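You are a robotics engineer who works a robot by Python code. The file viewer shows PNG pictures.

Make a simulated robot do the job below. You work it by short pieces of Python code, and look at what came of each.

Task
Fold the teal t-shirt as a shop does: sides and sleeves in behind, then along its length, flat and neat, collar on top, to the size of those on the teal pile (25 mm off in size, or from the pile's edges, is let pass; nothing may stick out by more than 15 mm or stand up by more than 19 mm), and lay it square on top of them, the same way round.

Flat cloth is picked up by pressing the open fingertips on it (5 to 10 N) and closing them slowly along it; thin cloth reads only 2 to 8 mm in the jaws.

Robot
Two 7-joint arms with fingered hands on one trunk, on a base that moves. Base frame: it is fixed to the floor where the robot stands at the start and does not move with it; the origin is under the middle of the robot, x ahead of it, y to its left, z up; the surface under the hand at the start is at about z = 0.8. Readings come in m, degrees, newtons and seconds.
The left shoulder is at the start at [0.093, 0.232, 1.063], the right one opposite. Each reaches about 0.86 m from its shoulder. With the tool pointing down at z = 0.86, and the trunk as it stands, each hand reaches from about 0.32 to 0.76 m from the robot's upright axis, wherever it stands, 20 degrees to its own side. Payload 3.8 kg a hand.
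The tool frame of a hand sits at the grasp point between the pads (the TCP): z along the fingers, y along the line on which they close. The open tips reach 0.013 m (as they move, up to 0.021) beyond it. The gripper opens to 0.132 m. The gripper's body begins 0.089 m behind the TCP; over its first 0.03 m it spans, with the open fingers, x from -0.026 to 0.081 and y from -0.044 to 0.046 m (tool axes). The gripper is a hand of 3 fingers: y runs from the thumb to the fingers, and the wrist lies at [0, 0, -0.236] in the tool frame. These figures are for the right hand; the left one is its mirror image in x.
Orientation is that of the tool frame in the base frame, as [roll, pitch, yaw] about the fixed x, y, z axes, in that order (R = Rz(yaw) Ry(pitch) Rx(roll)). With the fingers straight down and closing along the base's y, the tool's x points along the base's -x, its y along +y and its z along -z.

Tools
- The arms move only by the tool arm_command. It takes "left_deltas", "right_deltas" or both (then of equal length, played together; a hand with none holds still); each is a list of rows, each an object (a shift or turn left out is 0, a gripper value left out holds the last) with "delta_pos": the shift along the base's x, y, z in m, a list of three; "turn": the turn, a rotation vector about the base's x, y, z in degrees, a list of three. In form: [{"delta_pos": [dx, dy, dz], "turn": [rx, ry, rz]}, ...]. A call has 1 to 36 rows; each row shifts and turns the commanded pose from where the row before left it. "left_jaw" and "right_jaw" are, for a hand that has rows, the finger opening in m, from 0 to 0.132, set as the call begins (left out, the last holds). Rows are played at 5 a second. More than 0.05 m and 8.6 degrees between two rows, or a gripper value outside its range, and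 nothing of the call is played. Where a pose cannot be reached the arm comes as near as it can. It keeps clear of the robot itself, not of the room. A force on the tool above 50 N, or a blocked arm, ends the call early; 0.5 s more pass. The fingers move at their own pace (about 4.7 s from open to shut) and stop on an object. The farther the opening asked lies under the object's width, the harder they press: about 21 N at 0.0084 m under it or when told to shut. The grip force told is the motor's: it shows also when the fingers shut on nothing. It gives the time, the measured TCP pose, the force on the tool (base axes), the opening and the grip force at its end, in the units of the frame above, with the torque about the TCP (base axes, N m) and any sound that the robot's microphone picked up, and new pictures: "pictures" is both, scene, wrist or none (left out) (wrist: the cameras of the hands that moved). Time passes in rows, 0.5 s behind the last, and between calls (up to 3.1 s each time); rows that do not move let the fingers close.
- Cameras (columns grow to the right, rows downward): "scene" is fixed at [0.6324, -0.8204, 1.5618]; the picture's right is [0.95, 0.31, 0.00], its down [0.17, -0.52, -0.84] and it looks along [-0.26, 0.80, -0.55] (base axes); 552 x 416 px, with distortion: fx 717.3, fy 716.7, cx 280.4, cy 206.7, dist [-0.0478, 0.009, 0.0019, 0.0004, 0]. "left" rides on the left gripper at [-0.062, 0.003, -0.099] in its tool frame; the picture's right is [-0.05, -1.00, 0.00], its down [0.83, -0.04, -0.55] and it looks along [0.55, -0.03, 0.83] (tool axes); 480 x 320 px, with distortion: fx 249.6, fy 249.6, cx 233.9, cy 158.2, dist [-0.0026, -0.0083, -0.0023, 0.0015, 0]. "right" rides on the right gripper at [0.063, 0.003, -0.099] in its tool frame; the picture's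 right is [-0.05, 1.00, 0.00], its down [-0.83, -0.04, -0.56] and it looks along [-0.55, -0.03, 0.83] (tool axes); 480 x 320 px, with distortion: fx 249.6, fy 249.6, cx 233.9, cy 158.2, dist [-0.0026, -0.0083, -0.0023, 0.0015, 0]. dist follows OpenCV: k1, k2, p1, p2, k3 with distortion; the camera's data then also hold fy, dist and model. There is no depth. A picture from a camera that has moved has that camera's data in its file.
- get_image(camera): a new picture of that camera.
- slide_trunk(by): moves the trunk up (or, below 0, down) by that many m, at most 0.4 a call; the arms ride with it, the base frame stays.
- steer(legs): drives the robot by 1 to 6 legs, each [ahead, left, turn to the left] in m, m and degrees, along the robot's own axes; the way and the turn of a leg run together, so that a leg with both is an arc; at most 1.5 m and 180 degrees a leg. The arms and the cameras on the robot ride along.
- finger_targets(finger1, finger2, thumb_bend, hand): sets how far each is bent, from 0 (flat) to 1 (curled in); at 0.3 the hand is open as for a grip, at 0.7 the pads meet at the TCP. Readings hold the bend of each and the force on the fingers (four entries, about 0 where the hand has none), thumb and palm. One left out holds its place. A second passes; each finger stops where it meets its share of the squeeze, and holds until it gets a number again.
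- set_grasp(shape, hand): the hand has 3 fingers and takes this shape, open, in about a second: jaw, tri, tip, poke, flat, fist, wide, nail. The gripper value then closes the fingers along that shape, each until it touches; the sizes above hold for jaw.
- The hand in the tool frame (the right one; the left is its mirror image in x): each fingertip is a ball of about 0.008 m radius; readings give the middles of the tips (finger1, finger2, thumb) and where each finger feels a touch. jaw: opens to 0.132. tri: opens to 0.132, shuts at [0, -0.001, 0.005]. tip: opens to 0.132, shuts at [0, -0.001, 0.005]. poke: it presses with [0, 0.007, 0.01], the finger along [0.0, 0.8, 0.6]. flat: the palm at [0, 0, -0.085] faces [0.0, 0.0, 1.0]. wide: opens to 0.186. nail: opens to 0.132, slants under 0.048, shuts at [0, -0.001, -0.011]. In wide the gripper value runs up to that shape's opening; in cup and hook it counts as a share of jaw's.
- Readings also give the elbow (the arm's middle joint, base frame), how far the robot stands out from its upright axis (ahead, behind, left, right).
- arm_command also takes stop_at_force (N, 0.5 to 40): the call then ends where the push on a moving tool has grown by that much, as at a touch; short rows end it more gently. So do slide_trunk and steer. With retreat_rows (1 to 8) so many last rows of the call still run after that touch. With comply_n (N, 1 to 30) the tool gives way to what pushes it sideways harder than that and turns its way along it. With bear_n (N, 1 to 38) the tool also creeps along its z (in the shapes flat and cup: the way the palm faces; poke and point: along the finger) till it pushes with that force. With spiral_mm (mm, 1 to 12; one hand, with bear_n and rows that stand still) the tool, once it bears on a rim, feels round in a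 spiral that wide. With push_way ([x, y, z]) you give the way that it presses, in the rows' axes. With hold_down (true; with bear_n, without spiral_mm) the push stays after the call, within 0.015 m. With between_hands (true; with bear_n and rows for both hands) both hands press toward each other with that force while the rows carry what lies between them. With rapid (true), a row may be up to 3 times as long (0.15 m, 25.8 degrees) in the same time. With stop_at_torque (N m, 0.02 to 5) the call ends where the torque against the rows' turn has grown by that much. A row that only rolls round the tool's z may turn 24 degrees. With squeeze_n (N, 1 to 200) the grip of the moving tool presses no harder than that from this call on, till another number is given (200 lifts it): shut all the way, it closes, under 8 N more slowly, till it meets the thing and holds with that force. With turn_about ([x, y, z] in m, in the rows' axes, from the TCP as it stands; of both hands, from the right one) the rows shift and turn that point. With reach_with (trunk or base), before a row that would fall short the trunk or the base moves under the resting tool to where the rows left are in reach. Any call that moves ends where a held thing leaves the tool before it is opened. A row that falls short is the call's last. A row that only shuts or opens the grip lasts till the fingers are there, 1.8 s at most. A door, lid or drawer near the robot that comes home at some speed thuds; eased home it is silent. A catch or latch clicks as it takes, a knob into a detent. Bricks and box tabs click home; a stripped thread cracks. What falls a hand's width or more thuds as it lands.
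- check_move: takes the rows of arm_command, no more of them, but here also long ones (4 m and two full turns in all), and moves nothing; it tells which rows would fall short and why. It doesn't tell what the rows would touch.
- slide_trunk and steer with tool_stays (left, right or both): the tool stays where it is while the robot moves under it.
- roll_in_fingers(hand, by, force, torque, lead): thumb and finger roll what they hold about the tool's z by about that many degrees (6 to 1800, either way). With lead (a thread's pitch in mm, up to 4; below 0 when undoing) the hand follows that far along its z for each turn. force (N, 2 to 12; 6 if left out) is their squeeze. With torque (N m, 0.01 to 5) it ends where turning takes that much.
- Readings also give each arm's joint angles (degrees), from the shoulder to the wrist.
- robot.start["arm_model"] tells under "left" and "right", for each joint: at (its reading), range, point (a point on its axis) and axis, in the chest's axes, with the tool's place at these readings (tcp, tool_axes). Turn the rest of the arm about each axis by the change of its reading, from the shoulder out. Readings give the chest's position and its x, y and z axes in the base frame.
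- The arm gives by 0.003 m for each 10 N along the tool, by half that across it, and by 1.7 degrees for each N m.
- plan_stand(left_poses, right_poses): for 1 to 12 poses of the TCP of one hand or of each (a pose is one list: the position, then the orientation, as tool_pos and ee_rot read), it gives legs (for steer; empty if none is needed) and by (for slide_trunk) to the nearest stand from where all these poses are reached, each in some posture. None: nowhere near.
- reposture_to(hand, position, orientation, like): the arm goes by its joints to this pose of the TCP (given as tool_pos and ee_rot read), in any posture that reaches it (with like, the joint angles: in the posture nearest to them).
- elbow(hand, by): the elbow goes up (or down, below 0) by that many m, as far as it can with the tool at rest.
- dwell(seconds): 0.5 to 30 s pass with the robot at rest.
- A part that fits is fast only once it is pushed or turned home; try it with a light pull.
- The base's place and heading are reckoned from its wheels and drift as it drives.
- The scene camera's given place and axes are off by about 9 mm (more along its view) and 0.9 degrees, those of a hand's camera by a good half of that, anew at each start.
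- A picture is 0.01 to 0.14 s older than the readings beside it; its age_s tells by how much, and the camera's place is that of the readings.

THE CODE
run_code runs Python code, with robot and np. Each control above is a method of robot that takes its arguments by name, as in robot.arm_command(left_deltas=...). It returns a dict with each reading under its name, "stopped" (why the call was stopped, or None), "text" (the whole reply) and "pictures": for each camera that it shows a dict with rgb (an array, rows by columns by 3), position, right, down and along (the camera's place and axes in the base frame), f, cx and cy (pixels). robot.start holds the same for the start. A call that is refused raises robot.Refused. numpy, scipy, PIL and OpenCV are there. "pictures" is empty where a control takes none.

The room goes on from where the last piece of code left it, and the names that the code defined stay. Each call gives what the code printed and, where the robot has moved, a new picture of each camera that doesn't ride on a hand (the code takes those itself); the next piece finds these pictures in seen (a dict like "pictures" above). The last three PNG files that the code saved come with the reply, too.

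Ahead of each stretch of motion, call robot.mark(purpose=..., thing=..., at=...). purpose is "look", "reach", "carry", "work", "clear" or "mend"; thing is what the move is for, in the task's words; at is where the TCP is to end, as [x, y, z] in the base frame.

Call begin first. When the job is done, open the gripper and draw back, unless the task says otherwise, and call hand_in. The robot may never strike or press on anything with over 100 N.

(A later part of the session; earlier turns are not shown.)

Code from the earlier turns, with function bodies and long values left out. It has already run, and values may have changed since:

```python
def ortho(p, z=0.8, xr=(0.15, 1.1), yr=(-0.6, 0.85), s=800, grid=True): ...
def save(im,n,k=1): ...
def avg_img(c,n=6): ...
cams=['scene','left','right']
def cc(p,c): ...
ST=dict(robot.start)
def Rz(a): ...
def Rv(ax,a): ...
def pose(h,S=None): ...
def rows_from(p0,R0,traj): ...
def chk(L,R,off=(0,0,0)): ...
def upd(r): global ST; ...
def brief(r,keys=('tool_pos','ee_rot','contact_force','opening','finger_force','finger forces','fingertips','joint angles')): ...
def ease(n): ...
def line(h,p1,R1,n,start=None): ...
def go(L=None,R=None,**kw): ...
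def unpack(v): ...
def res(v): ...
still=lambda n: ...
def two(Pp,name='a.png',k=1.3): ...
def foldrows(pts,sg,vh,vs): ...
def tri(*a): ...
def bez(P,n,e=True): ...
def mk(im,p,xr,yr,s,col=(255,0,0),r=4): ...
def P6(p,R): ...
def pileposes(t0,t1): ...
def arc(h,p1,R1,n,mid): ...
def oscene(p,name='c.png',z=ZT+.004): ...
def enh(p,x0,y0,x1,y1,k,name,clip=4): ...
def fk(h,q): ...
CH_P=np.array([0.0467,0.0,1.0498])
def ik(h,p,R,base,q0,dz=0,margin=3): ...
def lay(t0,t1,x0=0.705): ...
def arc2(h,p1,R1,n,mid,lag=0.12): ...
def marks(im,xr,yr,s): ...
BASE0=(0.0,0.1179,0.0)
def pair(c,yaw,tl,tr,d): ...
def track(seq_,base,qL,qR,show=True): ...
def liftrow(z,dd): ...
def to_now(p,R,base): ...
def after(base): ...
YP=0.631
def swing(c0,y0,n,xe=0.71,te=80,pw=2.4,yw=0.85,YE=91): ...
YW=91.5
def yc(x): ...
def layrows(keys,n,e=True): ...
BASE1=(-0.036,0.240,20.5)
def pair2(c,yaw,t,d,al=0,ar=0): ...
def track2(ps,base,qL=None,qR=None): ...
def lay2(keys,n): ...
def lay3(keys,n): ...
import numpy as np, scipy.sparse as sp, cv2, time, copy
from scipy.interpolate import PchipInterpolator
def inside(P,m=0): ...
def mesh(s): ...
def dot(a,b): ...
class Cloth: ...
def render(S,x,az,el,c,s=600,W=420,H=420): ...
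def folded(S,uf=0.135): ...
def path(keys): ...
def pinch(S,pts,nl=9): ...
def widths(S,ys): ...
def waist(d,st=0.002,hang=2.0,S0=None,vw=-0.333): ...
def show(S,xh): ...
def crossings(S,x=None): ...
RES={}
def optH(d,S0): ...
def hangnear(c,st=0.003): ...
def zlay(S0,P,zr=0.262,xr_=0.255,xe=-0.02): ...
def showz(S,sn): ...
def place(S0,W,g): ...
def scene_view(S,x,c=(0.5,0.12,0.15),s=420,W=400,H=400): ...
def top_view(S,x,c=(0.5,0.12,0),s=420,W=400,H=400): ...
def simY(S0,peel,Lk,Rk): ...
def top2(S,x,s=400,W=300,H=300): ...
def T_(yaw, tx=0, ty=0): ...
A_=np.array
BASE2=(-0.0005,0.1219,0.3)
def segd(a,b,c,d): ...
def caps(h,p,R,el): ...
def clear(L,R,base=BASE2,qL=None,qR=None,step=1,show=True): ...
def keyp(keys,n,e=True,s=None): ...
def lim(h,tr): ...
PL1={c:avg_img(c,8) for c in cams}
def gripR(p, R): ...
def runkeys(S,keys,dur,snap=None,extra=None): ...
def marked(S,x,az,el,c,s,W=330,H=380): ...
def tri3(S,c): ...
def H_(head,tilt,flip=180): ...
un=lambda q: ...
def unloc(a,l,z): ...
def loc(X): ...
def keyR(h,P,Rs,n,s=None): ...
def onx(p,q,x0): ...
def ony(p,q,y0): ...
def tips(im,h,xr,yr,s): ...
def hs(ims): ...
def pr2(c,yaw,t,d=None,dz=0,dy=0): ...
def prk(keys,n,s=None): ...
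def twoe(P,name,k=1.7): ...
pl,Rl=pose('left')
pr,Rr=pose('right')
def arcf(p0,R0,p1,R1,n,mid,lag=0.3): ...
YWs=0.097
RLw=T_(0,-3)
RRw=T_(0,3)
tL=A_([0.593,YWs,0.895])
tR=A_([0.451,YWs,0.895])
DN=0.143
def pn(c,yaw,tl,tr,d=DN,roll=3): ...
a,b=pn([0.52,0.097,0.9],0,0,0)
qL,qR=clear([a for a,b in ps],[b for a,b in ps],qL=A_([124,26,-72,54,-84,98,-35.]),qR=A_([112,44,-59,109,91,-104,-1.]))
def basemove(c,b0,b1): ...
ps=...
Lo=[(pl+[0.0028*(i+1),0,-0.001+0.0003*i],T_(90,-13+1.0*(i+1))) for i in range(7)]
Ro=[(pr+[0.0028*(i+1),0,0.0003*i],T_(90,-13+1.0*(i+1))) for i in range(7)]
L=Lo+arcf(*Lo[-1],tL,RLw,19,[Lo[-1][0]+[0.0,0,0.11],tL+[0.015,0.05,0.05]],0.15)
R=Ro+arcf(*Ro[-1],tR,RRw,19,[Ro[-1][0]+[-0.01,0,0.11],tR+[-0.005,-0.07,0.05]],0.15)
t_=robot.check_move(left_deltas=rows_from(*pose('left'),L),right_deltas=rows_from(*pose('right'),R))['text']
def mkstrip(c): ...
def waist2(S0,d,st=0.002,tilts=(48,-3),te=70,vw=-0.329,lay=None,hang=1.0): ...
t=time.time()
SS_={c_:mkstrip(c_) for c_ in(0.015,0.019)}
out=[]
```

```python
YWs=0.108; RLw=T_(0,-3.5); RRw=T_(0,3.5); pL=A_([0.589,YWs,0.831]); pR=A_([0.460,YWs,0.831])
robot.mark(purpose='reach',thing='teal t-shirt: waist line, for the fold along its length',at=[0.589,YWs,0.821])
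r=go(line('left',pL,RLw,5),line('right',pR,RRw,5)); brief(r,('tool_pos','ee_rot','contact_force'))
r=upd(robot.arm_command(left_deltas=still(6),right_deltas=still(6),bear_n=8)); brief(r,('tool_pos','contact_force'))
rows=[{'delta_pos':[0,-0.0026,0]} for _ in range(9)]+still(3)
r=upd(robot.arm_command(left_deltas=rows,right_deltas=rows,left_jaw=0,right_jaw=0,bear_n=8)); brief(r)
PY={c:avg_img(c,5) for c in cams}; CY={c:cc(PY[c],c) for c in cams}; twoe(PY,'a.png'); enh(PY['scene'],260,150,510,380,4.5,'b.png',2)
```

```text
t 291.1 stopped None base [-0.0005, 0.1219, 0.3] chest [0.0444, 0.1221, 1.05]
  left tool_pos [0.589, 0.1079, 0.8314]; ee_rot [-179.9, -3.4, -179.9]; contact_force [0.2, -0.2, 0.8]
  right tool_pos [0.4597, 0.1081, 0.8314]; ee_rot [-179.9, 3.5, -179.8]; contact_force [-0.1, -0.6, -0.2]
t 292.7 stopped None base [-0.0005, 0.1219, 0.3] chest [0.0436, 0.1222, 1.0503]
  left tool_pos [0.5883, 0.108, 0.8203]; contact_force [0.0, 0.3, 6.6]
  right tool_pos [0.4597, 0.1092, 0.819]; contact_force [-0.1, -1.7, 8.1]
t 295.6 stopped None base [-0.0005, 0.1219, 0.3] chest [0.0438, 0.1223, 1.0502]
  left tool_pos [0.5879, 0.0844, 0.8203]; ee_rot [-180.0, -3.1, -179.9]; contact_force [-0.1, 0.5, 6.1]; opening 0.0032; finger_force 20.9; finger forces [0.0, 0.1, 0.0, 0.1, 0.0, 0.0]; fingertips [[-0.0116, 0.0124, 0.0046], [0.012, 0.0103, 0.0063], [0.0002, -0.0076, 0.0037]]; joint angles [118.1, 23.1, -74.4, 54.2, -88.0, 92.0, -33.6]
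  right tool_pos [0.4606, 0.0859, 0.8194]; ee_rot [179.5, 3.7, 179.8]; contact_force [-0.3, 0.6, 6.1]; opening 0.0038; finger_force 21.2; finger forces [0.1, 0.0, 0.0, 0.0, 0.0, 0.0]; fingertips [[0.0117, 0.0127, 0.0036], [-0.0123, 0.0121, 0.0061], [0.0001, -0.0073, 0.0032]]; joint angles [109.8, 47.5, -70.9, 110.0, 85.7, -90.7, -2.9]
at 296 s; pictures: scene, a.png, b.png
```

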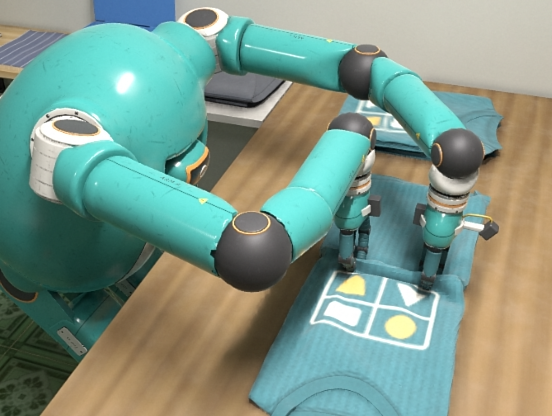

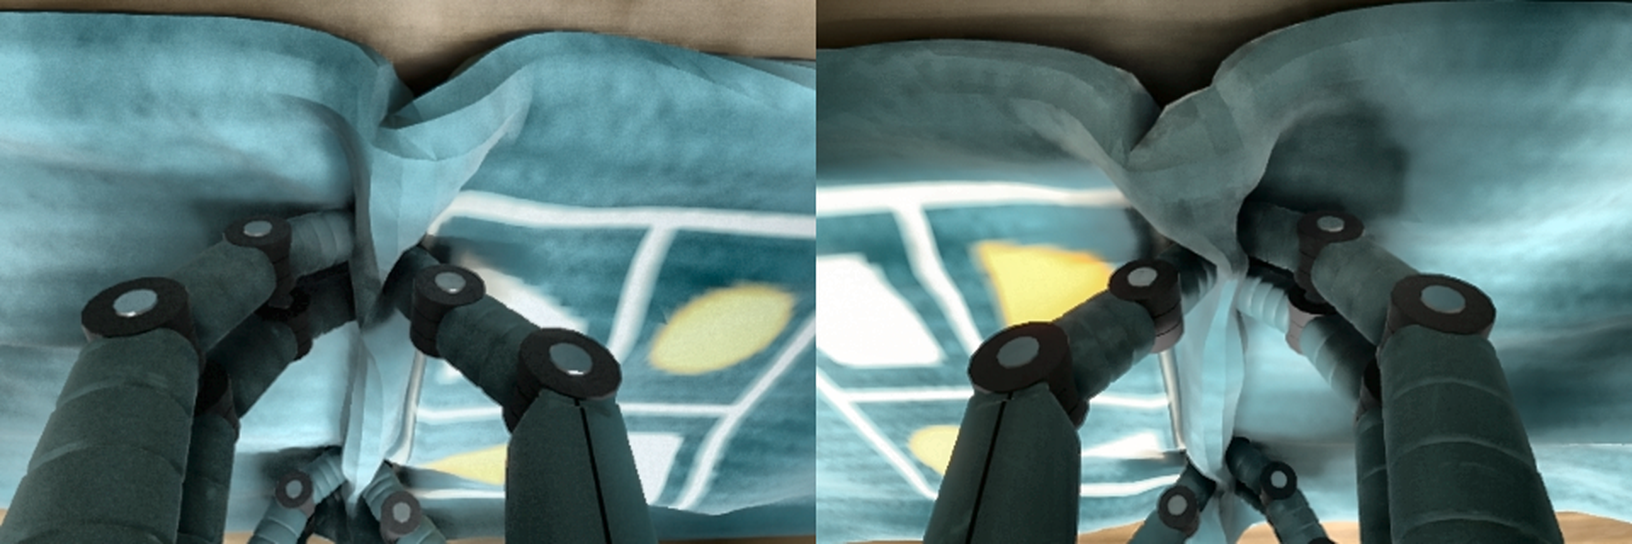

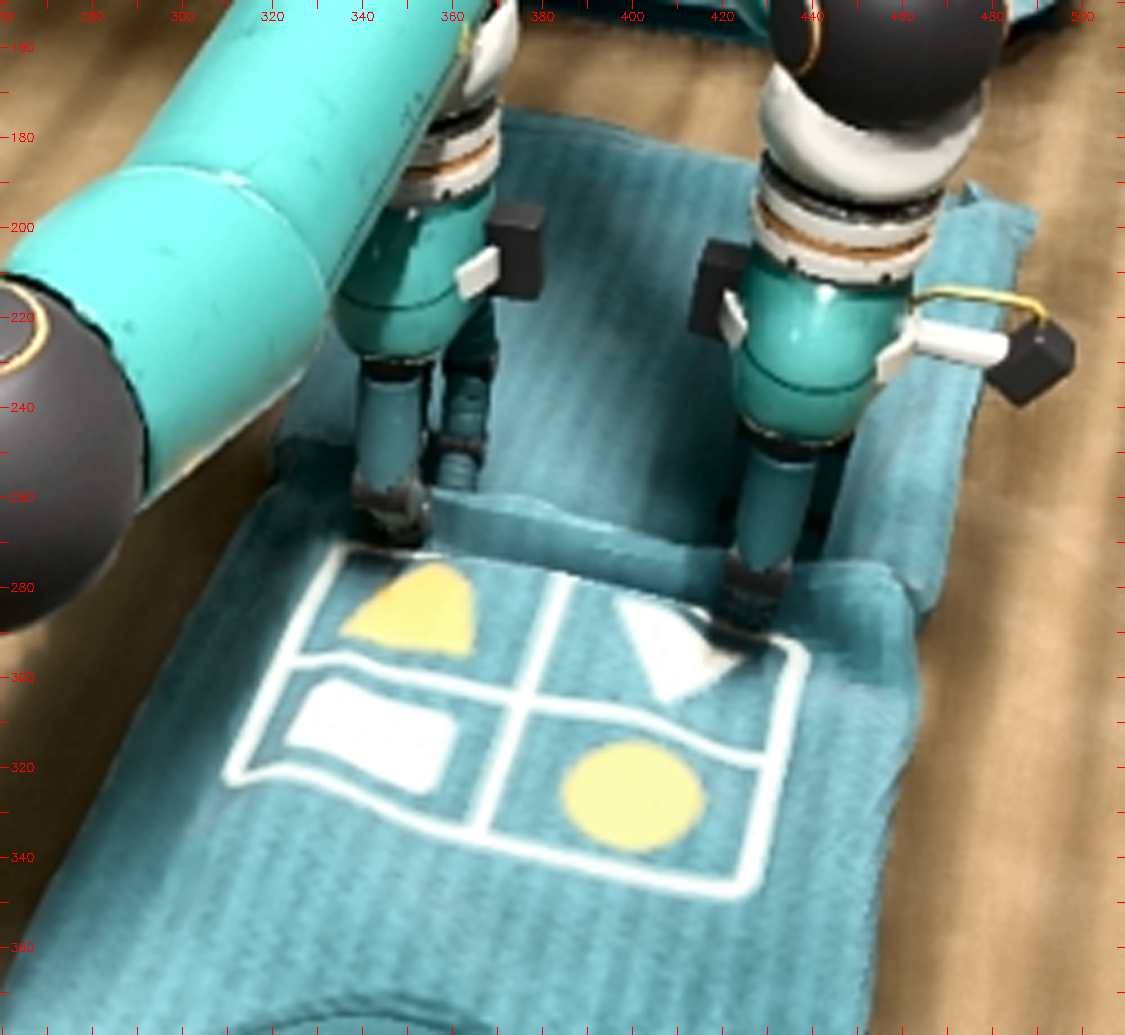

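```python
DN=0.131; qL0=A_(ST['left_joint angles']); qR0=A_(ST['right_joint angles'])
for c,yaw in(((0.524,0.085,0.95),0),((0.524,0.085,1.06),0),((0.52,0.085,1.14),0),((0.50,0.085,1.14),0),((0.50,0.06,1.14),0),((0.52,0.085,1.19),10),((0.52,0.08,1.21),25),((0.54,0.08,1.215),40),((0.57,0.09,1.215),52),((0.60,0.10,1.215),63)):
    okL=[];okR=[]
    for t in range(-20,81,10):
        a,b=pn(c,yaw,t,t,DN,3.5)
        if ik('left',*a,BASE2,qL0)[1]<0.5: okL.append(t)
        if ik('right',*b,BASE2,qR0)[1]<0.5: okR.append(t)
    print(c,yaw,'L',okL,'R',okR)
```

```text
(0.524, 0.085, 0.95) 0 L [-10, 0, 10, 20, 30, 40, 50, 60, 70, 80] R [-20, -10, 0, 10, 20, 30, 40, 50, 60, 70]
(0.524, 0.085, 1.06) 0 L [10, 20, 30, 40, 50, 60, 70, 80] R [-20, -10, 0, 10, 20, 30, 40]
(0.52, 0.085, 1.14) 0 L [20, 30, 40, 50, 60, 70, 80] R [-20, -10, 0, 10]
(0.5, 0.085, 1.14) 0 L [10, 20, 30, 40, 50, 60, 70, 80] R [-20, -10, 0, 10]
(0.5, 0.06, 1.14) 0 L [20, 30, 40, 50, 60, 70, 80] R [-20, -10, 0, 10]
(0.52, 0.085, 1.19) 10 L [30, 40, 50, 60, 70, 80] R [-20, -10, 0]
(0.52, 0.08, 1.21) 25 L [20, 30, 40, 50, 60, 70, 80] R [-20, -10, 0]
(0.54, 0.08, 1.215) 40 L [20, 30, 40, 50, 60, 70, 80] R [-20, -10, 0]
(0.57, 0.09, 1.215) 52 L [20, 30, 40, 50, 60, 70, 80] R [0, 10, 20, 30, 40, 50]
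(0.6, 0.1, 1.215) 63 L [20, 30, 40, 50, 60, 70, 80] R [10, 20, 30, 40, 50, 60, 70, 80]
at 296 s; pictures: none, as the robot has not moved
```

```python
pl,_=pose('left'); pr,_=pose('right'); c0=(pl+pr)/2; print(c0,np.linalg.norm(pl-pr),np.degrees(np.arctan2(*(pl-pr)[1::-1])))
def pnk(keys,n,s=None,e=True):
    keys=np.array(keys,float)
    if s is None: s=np.r_[0,np.cumsum(np.linalg.norm(np.diff(keys[:,:4]*[1,1,1,0.0035],axis=0),axis=1))]; s/=s[-1]
    f=PchipInterpolator(s,keys); ps=[pn(k[:3],*k[3:]) for k in f(ease(n) if e else np.arange(1,n+1)/n)]
    return [a for a,b in ps],[b for a,b in ps]
KU=[(0.524,0.085,0.823,0,0,0,0.128,3.5),(0.524,0.085,0.87,0,1,1,0.130,3.5),(0.523,0.085,0.95,0,5,3,0.131,3.5)]
KV=[KU[-1],(0.52,0.085,1.06,0,15,5,DN,3.5),(0.515,0.085,1.14,2,24,2,DN,3.5),(0.52,0.08,1.195,15,30,-3,DN,3.5),(0.54,0.085,1.21,38,33,0,DN,3.5),(0.585,0.11,1.212,57,40,22,DN,3.5),(0.63,0.15,1.212,71,52,50,DN,3.5)]
L1,R1=pnk(KU,9); L2,R2=pnk(KV,27); print(lim('left',L1+L2),lim('right',R1+R2)); qL,qR=clear(L2,R2,step=3); chk(L1+L2,R1+R2)
c1=basemove([0.63,0.15,1.212],BASE2,BASE1); print(c1)
L3,R3=pnk([(*c1,91.2,52,50,DN,3.5),(0.60,0.565,1.212,91.4,65,65,DN,3.5),(0.665,0.631,1.205,91.5,74,74,DN,3.5)],8); clear(L3,R3,base=BASE1,qL=qL,qR=qR)
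```

```text
[0.5242 0.0852 0.8198] 0.12731201828578476 -0.6750957739687337
(np.float64(0.022), np.float64(6.8)) (np.float64(0.022), np.float64(7.6))
[0.59 0.08 0.99] [0.46 0.08 0.99] gap 0.021 (5, 5) err 0.0 0.0 [130.  28. -66.  51. -79. 102. -35.] [ 128.   47.  -63.  101.  103. -108.   -4.] [0.41 0.33 1.14]
[0.59 0.08 1.04] [0.46 0.08 1.04] gap 0.022 (5, 5) err 0.0 0.0 [134.  29. -63.  48. -77. 104. -36.] [ 133.   46.  -62.   96.  107. -112.   -6.] [0.4  0.33 1.16]
[0.58 0.09 1.1 ] [0.45 0.08 1.1 ] gap 0.027 (5, 5) err 0.0 0.0 [138.  31. -59.  43. -73. 105. -37.] [ 145.   47.  -68.   88.  115. -112.  -11.] [0.39 0.33 1.18]
[0.58 0.09 1.17] [0.45 0.08 1.17] gap 0.038 (5, 5) err 0.0 0.0 [142.  32. -56.  39. -71. 105. -33.] [ 154.   50.  -73.   80.  122. -112.  -23.] [0.38 0.34 1.21]
[0.59 0.11 1.2 ] [0.46 0.06 1.2 ] gap 0.046 (5, 5) err 0.0 0.0 [143.  40. -55.  50. -73.  99. -13.] [ 160.   52.  -82.   71.  127. -112.  -49.] [0.37 0.38 1.22]
[0.59 0.13 1.21] [0.49 0.04 1.21] gap 0.044 (5, 5) err 0.0 0.0 [142.  47. -57.  63. -78.  94.   8.] [ 164.   48.  -92.   62.  128. -112.  -78.] [0.37 0.42 1.22]
[0.62 0.16 1.21] [0.54 0.05 1.21] gap 0.03 (5, 5) err 0.0 0.0 [141.  52. -58.  72. -84.  88.  23.] [ 166.   43.  -95.   61.  114. -107.  -94.] [0.36 0.45 1.22]
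[0.64 0.19 1.21] [0.58 0.07 1.21] gap 0.02 (5, 5) err 0.0 0.0 [139.  58. -59.  80. -92.  83.  34.] [167.  42. -97.  70. 101. -97. -97.] [0.35 0.48 1.21]
[0.65 0.21 1.21] [0.61 0.09 1.21] gap 0.016 (5, 5) err 0.0 0.0 [ 137.   62.  -60.   87. -100.   79.   42.] [167.  42. -99.  79.  89. -89. -94.] [0.35 0.5  1.2 ]
every row is in reach
left fingertips at the last pose, as now bent (base frame): [[0.651, 0.224, 1.196], [0.646, 0.201, 1.199], [0.659, 0.21, 1.213]]
right fingertips at the last pose, as now bent (base frame): [[0.6, 0.078, 1.195], [0.61, 0.1, 1.196], [0.615, 0.085, 1.212]]
[0.546  0.4841 1.212 ]
[0.55 0.56 1.21] [0.56 0.43 1.21] gap 0.015 (5, 5) err 0.0 0.0 [ 135.   63.  -60.   87. -101.   76.   41.] [ 167.   40. -100.   77.   86.  -88.  -93.] [0.16 0.72 1.19]
[0.56 0.58 1.21] [0.57 0.45 1.21] gap 0.014 (5, 5) err 0.0 0.0 [ 133.   65.  -59.   87. -103.   72.   40.] [ 166.   36. -102.   74.   82.  -86.  -92.] [0.15 0.73 1.18]
[0.58 0.61 1.21] [0.58 0.47 1.21] gap 0.014 (5, 5) err 0.0 0.0 [ 131.   66.  -59.   86. -105.   67.   38.] [ 164.   32. -103.   70.   79.  -83.  -92.] [0.15 0.74 1.17]
[0.6  0.63 1.21] [0.6  0.5  1.21] gap 0.013 (5, 5) err 0.0 0.0 [ 128.   66.  -59.   83. -107.   61.   35.] [ 163.   28. -105.   63.   75.  -81.  -92.] [0.15 0.74 1.17]
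[0.62 0.65 1.21] [0.62 0.52 1.21] gap 0.012 (5, 5) err 0.0 0.0 [ 126.   66.  -59.   79. -108.   56.   32.] [ 160.   22. -107.   55.   72.  -78.  -94.] [0.15 0.74 1.16]
[0.63 0.67 1.21] [0.64 0.54 1.21] gap 0.012 (5, 5) err 0.0 0.0 [ 125.   65.  -59.   75. -109.   51.   29.] [ 157.   17. -108.   45.   70.  -75.  -96.] [0.16 0.74 1.15]
[0.65 0.69 1.21] [0.65 0.55 1.21] gap 0.011 (5, 5) err 0.0 0.0 [ 124.   63.  -58.   70. -109.   47.   26.] [ 154.   11. -109.   33.   69.  -72. -100.] [0.16 0.74 1.14]
[0.66 0.7  1.2 ] [0.67 0.57 1.2 ] gap 0.011 (5, 5) err 0.0 0.1 [ 123.   62.  -58.   67. -108.   44.   23.] [ 150.    2. -108.   12.   70.  -67. -110.] [0.17 0.73 1.14]
at 296 s; pictures: scene
```

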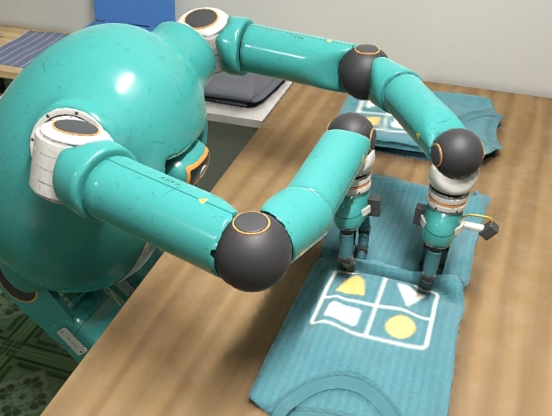

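```python
robot.mark(purpose='work',thing='teal t-shirt: fold along its length by lifting the waist',at=[0.588,0.085,0.95])
r=go(L1,R1); brief(r,('tool_pos','contact_force','opening','finger_force'))
PZ={c:avg_img(c,4) for c in cams}; twoe(PZ,'a.png'); enh(PZ['scene'],260,110,510,380,4,'b.png',2)
```

```text
t 298.1 stopped None base [-0.0005, 0.1219, 0.3] chest [0.045, 0.1221, 1.0482]
  left tool_pos [0.588, 0.0854, 0.9469]; contact_force [-0.8, 0.3, 0.4]; opening 0.0034; finger_force 20.9
  right tool_pos [0.4571, 0.0841, 0.9464]; contact_force [0.4, -0.2, 0.5]; opening 0.0036; finger_force 20.7
at 299 s; pictures: scene, a.png, b.png
```

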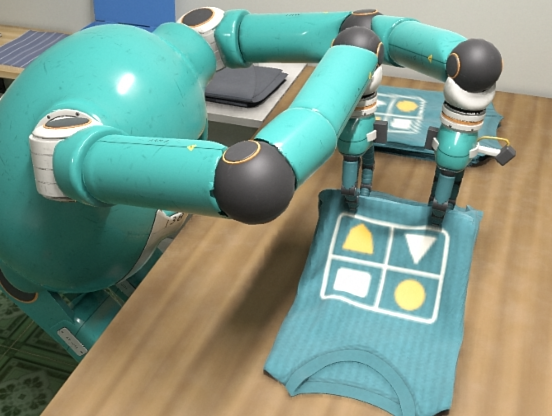

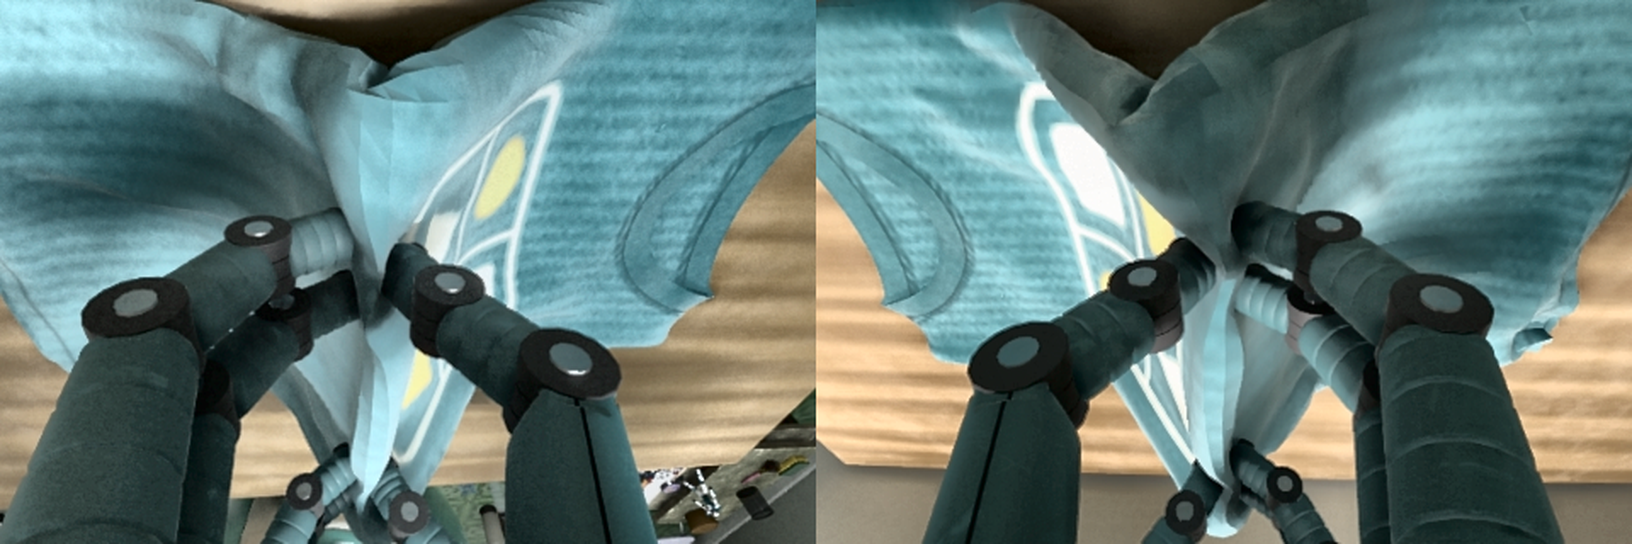

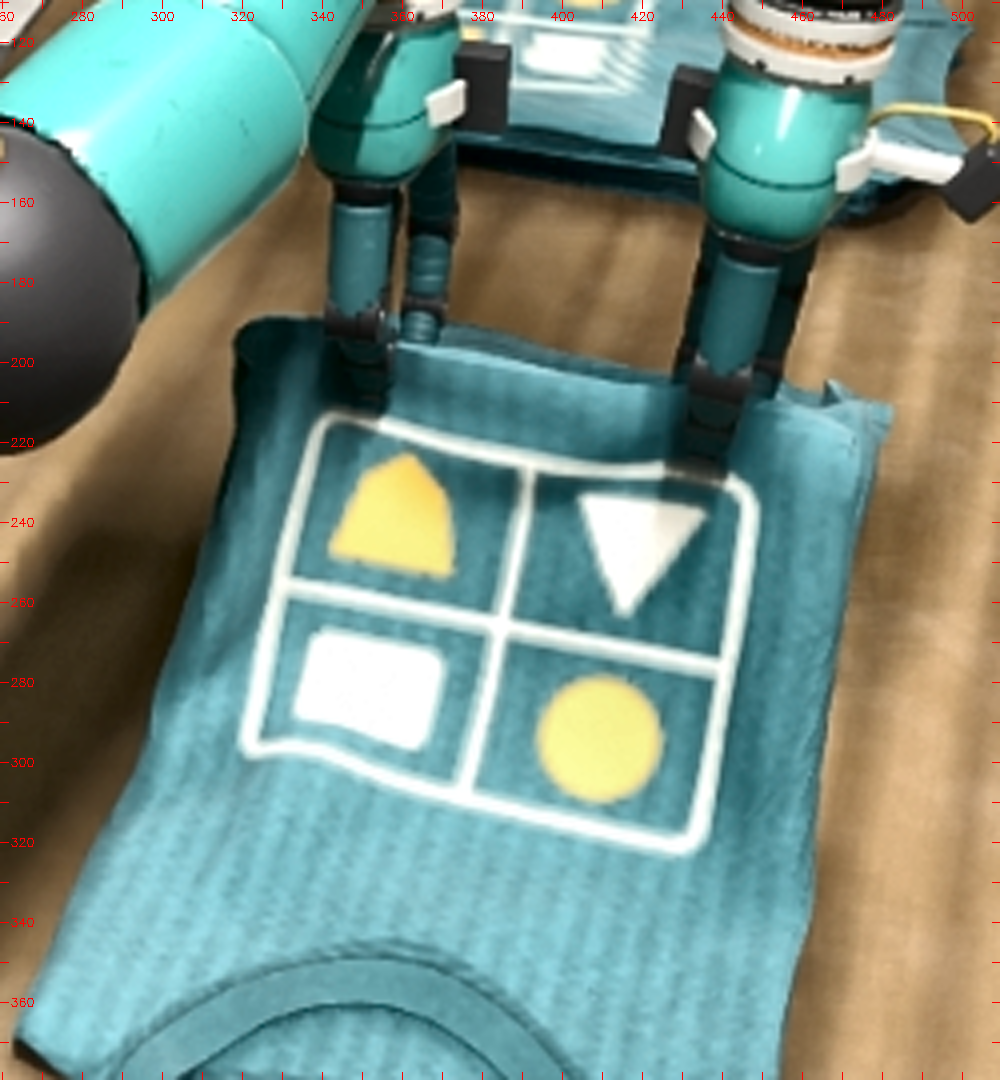

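```python
DN=0.1325
KV=[(0.523,0.085,0.948,0,5,3,0.131,3.5),(0.52,0.085,1.06,0,15,5,DN,3.5),(0.515,0.085,1.14,2,24,2,DN,3.5),(0.52,0.08,1.195,14,30,-3,DN,3.5),(0.54,0.085,1.21,36,33,0,DN,3.5),(0.585,0.11,1.212,54,40,22,DN,3.5),(0.63,0.15,1.212,66,52,50,DN,3.5)]
L2,R2=pnk(KV,30); print(lim('left',L2),lim('right',R2)); t_=robot.check_move(left_deltas=rows_from(*pose('left'),L2),right_deltas=rows_from(*pose('right'),R2))['text']; print(t_[:200])
if t_.startswith('every'):
    robot.mark(purpose='carry',thing='teal t-shirt, folded, to the teal pile',at=[0.657,0.21,1.212])
    r=go(L2,R2); brief(r)
    PA1={c:avg_img(c,2) for c in cams}; CA1={c:cc(PA1[c],c) for c in cams}; twoe(PA1,'a.png'); enh(PA1['scene'],360,0,552,280,4,'b.png',2)
```

```text
(np.float64(0.02), np.float64(6.0)) (np.float64(0.02), np.float64(6.8))
every row is in reach
left fingertips at the last pose, as now bent (base frame): [[0.658, 0.223, 1.199], [0.652, 0.199, 1.202], [0.665, 0.208, 1.215]]
right fingertips at the last pose, as now bent (
t 305.2 stopped None base [-0.0005, 0.1219, 0.3] chest [0.0446, 0.1219, 1.0504]
  left tool_pos [0.6578, 0.2101, 1.2112]; ee_rot [-127.8, -3.8, -114.1]; contact_force [-0.9, 0.0, -0.2]; opening 0.003; finger_force 21.3; finger forces [0.0, 0.1, 0.0, 0.1, 0.0, 0.1]; fingertips [[-0.0118, 0.0094, 0.0034], [0.0117, 0.0084, 0.005], [0.0002, -0.0076, 0.0037]]; joint angles [135.7, 62.2, -59.6, 84.0, -95.8, 75.3, 34.8]
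  right tool_pos [0.604, 0.0893, 1.2118]; ee_rot [-129.8, 3.7, -114.0]; contact_force [-1.0, -0.3, -1.5]; opening 0.0032; finger_force 20.8; finger forces [0.1, 0.1, 0.0, 0.0, 0.1, 0.0]; fingertips [[0.0119, 0.011, 0.0039], [-0.0115, 0.011, 0.0049], [0.0001, -0.0065, 0.0034]]; joint angles [162.6, 39.9, -92.2, 76.2, 83.1, -97.0, -90.8]
at 306 s; pictures: scene, a.png, b.png
```

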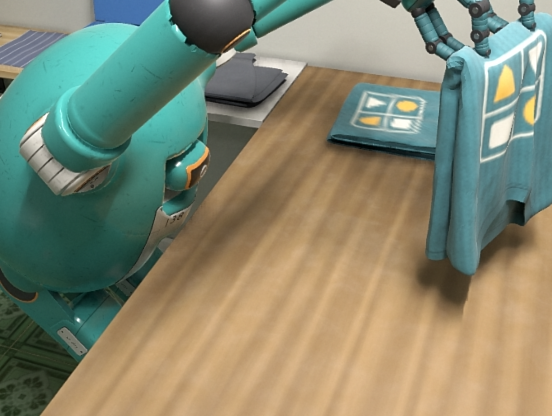

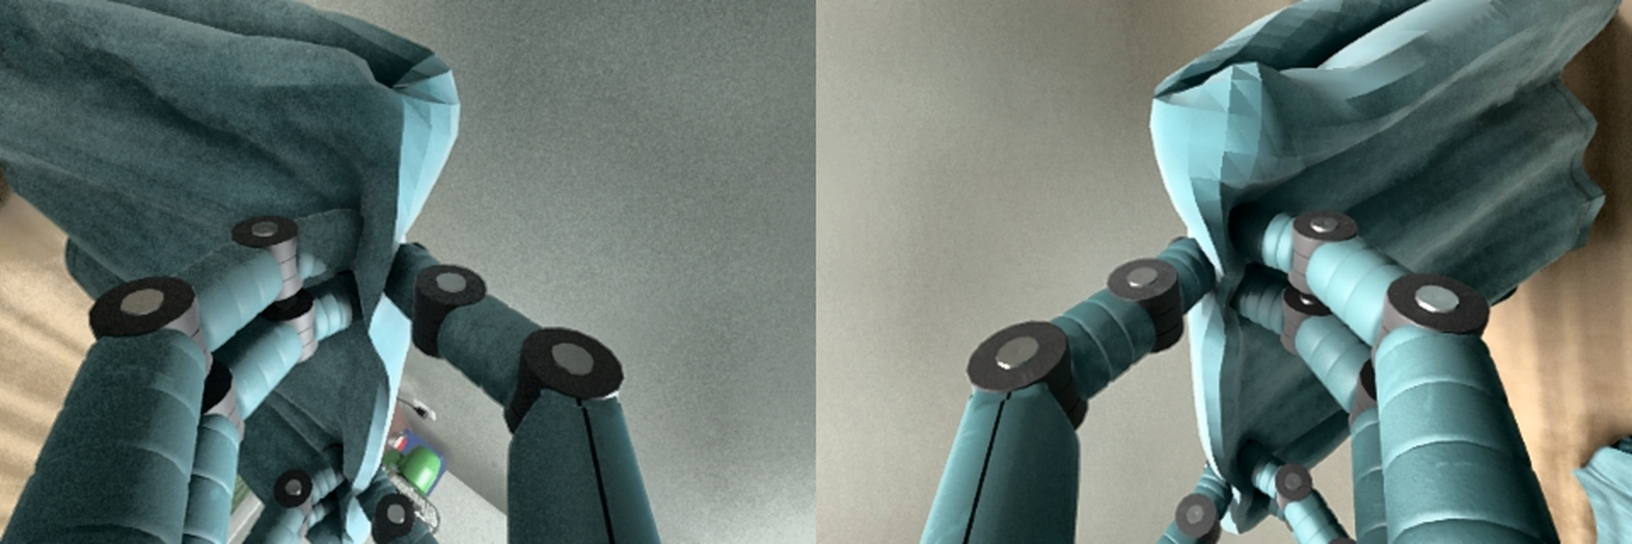

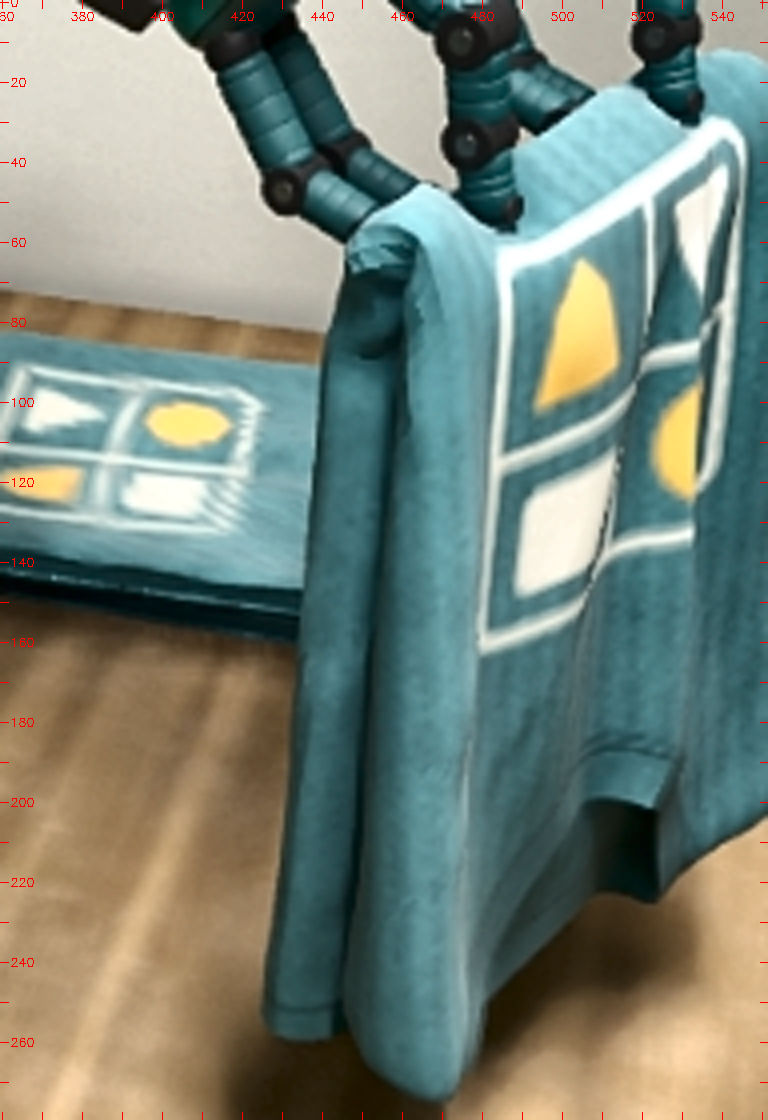

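```python
robot.mark(purpose='carry',thing='teal t-shirt, folded, to the teal pile',at=[0.52,0.60,1.212])
r=upd(robot.steer(legs=[[-0.009,0.120,25.0]])); brief(r); print(r['stands out'])
PB1={c:avg_img(c,1) for c in cams}; PB1={c:avg_img(c,6) for c in cams}; CB1={c:cc(PB1[c],c) for c in cams}; twoe(PB1,'a.png'); enh(PB1['scene'],310,0,520,180,5.5,'b.png',2)
```

```text
t 308.6 stopped None base [-0.0378, 0.2357, 25.3] chest [0.0047, 0.2556, 1.0504]
  left tool_pos [0.522, 0.5964, 1.2111]; ee_rot [-127.8, -3.8, -88.9]; contact_force [-0.5, -0.9, -0.2]; opening 0.003; finger_force 20.5; finger forces [0.0, 0.0, 0.1, 0.1, 0.0, 0.0]; fingertips [[-0.0118, 0.0094, 0.0034], [0.0117, 0.0084, 0.005], [0.0002, -0.0076, 0.0037]]; joint angles [135.7, 62.2, -59.6, 84.0, -95.8, 75.3, 34.8]
  right tool_pos [0.5245, 0.464, 1.2119]; ee_rot [-129.8, 3.7, -88.9]; contact_force [-1.0, -0.7, -1.3]; opening 0.0032; finger_force 21.2; finger forces [0.0, 0.1, 0.1, 0.0, 0.0, 0.0]; fingertips [[0.0119, 0.011, 0.0039], [-0.0115, 0.011, 0.0049], [0.0001, -0.0065, 0.0034]]; joint angles [162.6, 39.9, -92.2, 76.2, 83.2, -97.0, -90.8]
[0.68, 0.28, 0.45, 0.3]
at 311 s; pictures: scene, a.png, b.png
```

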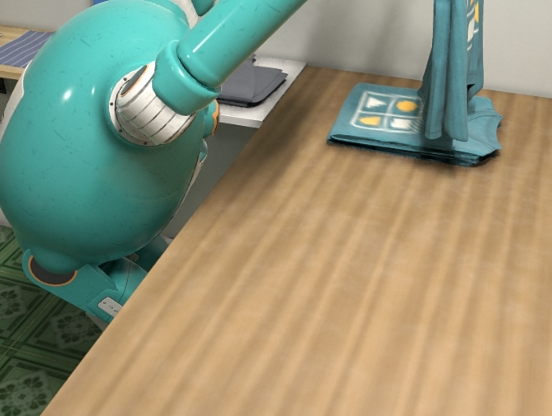

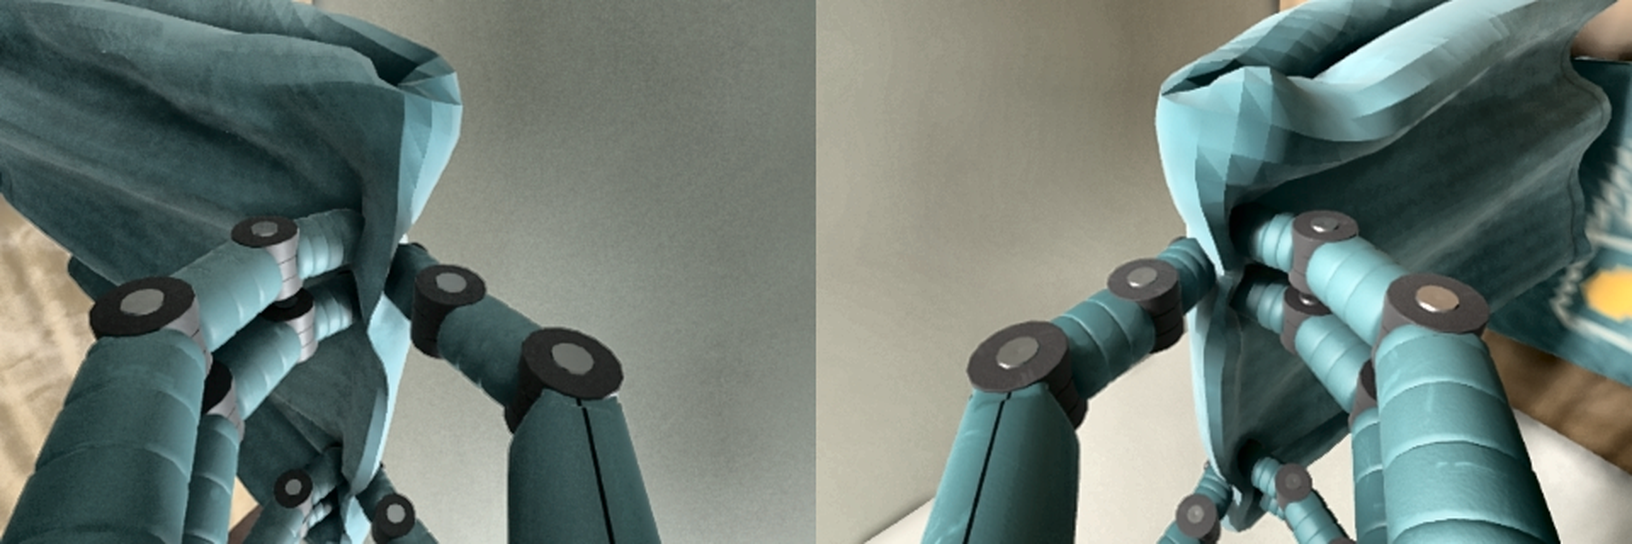

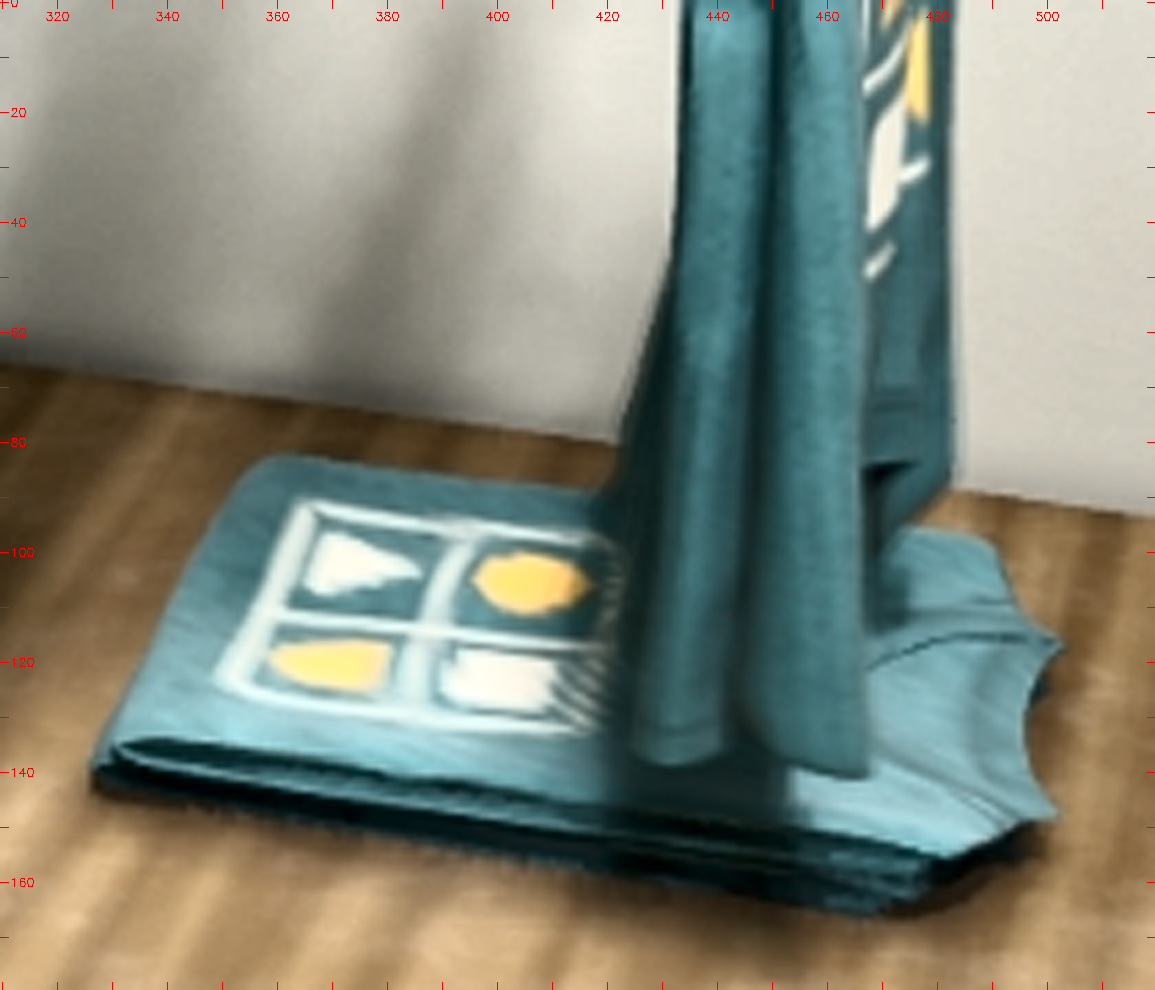

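```python
for y0 in(0.39,0.40,0.41): print(y0,ony(CB1['scene'],[(424,136),(432,139),(441,135),(445,130),(462,141),(467,140)],y0).round(3).tolist())
for y0 in(0.65,0.67): print(y0,ony(CB1['scene'],[(418,95),(483,88)],y0).round(3).tolist())
xr=(0.27,0.72); yr=(0.40,0.85); s=1300
S0_=cc(robot.start['pictures']['scene'],'scene')
save(hs([ortho(cc(PL1['scene'],'scene'),0.835,xr,yr,s),ortho(CB1['right'],0.835,xr,yr,s),ortho(CB1['left'],0.835,xr,yr,s)]),'a.png')
enh(PB1['right'],330,0,480,260,4,'b.png',3)
```

```text
0.39 [[0.523, 0.39, 0.91], [0.539, 0.39, 0.906], [0.554, 0.39, 0.917], [0.56, 0.39, 0.929], [0.594, 0.39, 0.912], [0.603, 0.39, 0.915]]
0.4 [[0.522, 0.4, 0.904], [0.538, 0.4, 0.901], [0.553, 0.4, 0.912], [0.559, 0.4, 0.924], [0.594, 0.4, 0.906], [0.602, 0.4, 0.91]]
0.41 [[0.521, 0.41, 0.899], [0.537, 0.41, 0.895], [0.553, 0.41, 0.907], [0.559, 0.41, 0.919], [0.593, 0.41, 0.901], [0.602, 0.41, 0.905]]
0.65 [[0.474, 0.65, 0.87], [0.611, 0.65, 0.908]]
0.67 [[0.472, 0.67, 0.861], [0.61, 0.67, 0.899]]
at 311 s; pictures: a.png, b.png
```

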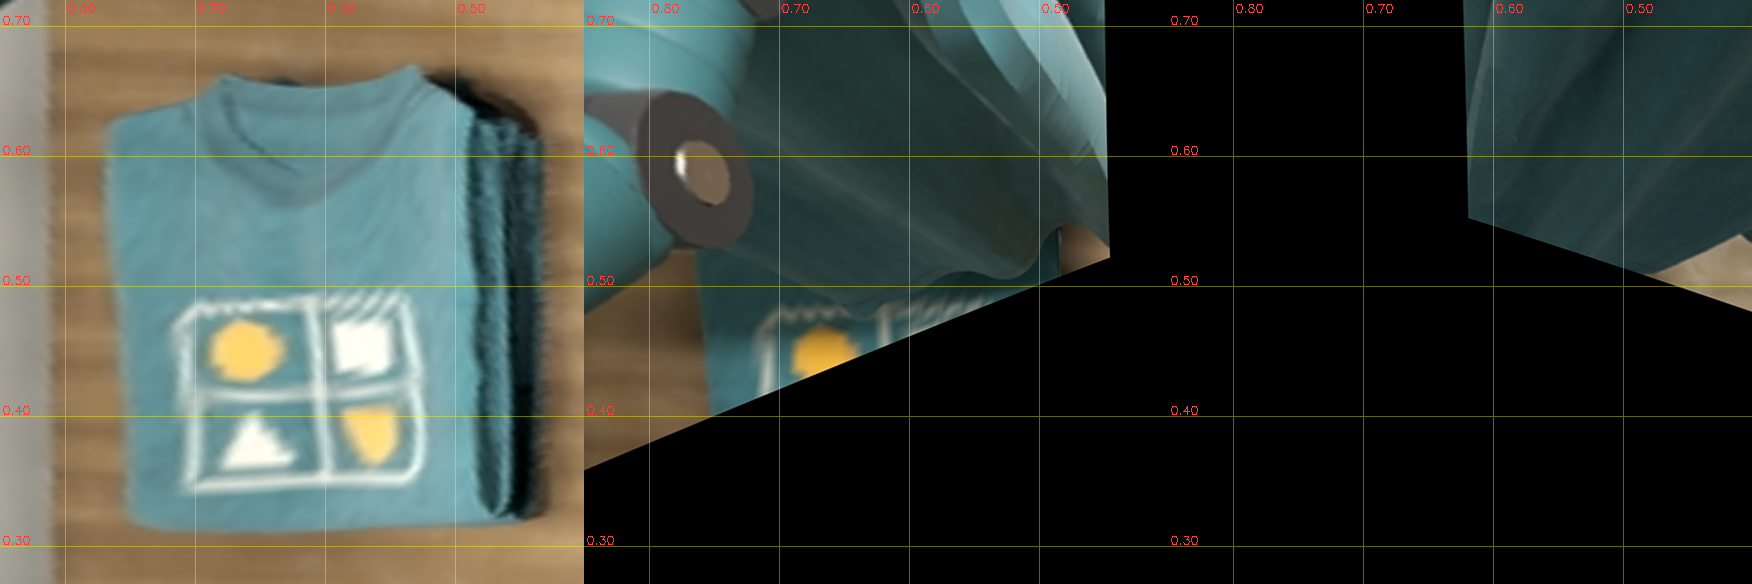

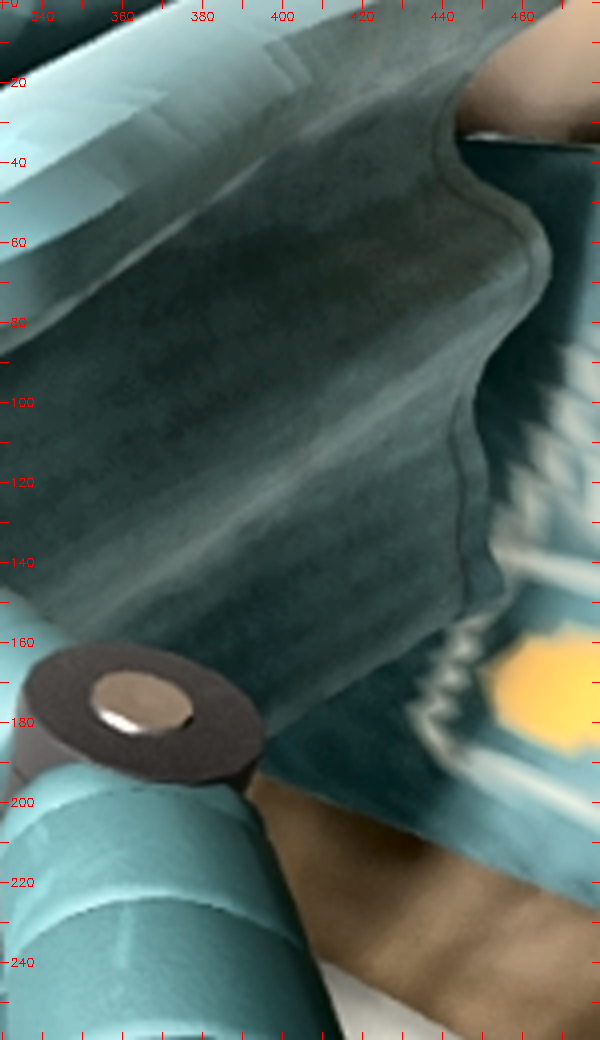

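```python
B3=tuple(ST['robot x, y, heading']); pl,_=pose('left'); pr,_=pose('right'); c0=(pl+pr)/2; print(c0)
L3,R3=pnk([(*c0,91.1,52,50,DN,3.5),(0.605,0.59,1.212,91.3,63,62,DN,3.5),(0.668,yc(0.668),1.20,91.5,71,71,DN,3.5)],14)
KL=[(0.668,1.20,71),(0.660,1.170,69),(0.640,1.153,66),(0.605,1.133,62),(0.488,1.020,49),(0.377,0.902,34),(0.351,0.878,28),(0.332,0.869,25)]
L4,R4=pnk([(x,yc(x),z,91.5,t,t,DN,3.5) for x,z,t in KL],22)
t_=robot.check_move(left_deltas=rows_from(*pose('left'),L3+L4),right_deltas=rows_from(*pose('right'),R3+R4))['text']; print(t_[:300]); clear(L3+L4,R3+R4,base=B3,step=4)
if t_.startswith('every'):
    robot.mark(purpose='carry',thing='teal t-shirt, folded, onto the teal pile',at=[0.332,0.688,0.869])
    r=go(L3,R3); brief(r,('tool_pos','ee_rot','contact_force','opening'))
    PC1={c:avg_img(c,1) for c in cams}; PC1={c:avg_img(c,5) for c in cams}; CC1={c:cc(PC1[c],c) for c in cams}; twoe(PC1,'a.png'); enh(PC1['scene'],320,0,552,180,5,'b.png',2)
```

```text
[0.5232 0.5302 1.2115]
every row is in reach
left fingertips at the last pose, as now bent (base frame): [[0.322, 0.698, 0.862], [0.325, 0.674, 0.862], [0.339, 0.687, 0.869]]
right fingertips at the last pose, as now bent (base frame): [[0.326, 0.543, 0.86], [0.326, 0.567, 0.86], [0.341, 0.555, 0.869]]
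[0.56 0.62 1.21] [0.56 0.49 1.21] gap 0.016 (5, 5) err 0.0 0.0 [133.  61. -60.  79. -99.  69.  30.] [161.  35. -95.  69.  78. -93. -94.] [0.12 0.73 1.18]
[0.61 0.66 1.21] [0.61 0.53 1.21] gap 0.015 (5, 5) err 0.0 0.0 [ 130.   58.  -60.   69. -102.   59.   24.] [157.  28. -99.  55.  71. -85. -97.] [0.14 0.72 1.17]
[0.65 0.69 1.2 ] [0.65 0.56 1.2 ] gap 0.013 (5, 5) err 0.0 0.0 [ 128.   53.  -59.   58. -102.   49.   17.] [ 153.   19. -103.   40.   65.  -77. -101.] [0.16 0.71 1.15]
[0.66 0.7  1.17] [0.66 0.56 1.17] gap 0.013 (5, 5) err 0.0 0.0 [ 124.   53.  -60.   59. -103.   45.   17.] [ 150.   18. -104.   40.   64.  -75.  -98.] [0.17 0.71 1.14]
[0.59 0.69 1.13] [0.6  0.56 1.13] gap 0.015 (5, 5) err 0.0 0.0 [ 121.   64.  -61.   77. -102.   53.   25.] [ 152.   23. -101.   58.   69.  -83.  -88.] [0.12 0.75 1.13]
[0.52 0.69 1.06] [0.52 0.56 1.06] gap 0.017 (5, 5) err 0.0 0.0 [ 115.   76.  -62.   96. -100.   56.   31.] [151.  24. -99.  73.  74. -88. -76.] [0.06 0.79 1.12]
[0.45 0.69 0.98] [0.45 0.56 0.98] gap 0.018 (5, 5) err 0.0 0.0 [108.  85. -64. 110. -98.  55.  35.] [147.  22. -96.  83.  79. -90. -64.] [0.   0.8  1.11]
[0.38 0.69 0.91] [0.38 0.56 0.91] gap 0.02 (5, 5) err 0.0 0.0 [103.  92. -67. 119. -96.  56.  35.] [143.  18. -94.  88.  82. -88. -56.] [-0.03  0.81  1.11]
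[0.33 0.69 0.87] [0.33 0.56 0.87] gap 0.021 (5, 5) err 0.0 0.0 [102.  94. -69. 122. -91.  61.  32.] [139.  17. -91.  89.  86. -85. -54.] [-0.05  0.81  1.11]
t 314.4 stopped None base [-0.0378, 0.2358, 25.3] chest [0.0049, 0.2553, 1.0505]
  left tool_pos [0.6662, 0.6963, 1.1998]; ee_rot [-109.0, -3.3, -88.2]; contact_force [-0.7, -0.4, -0.4]; opening 0.003
  right tool_pos [0.6696, 0.5639, 1.2]; ee_rot [-109.1, 3.7, -88.6]; contact_force [-1.1, -1.1, -2.1]; opening 0.0032
at 316 s; pictures: scene, a.png, b.png
```

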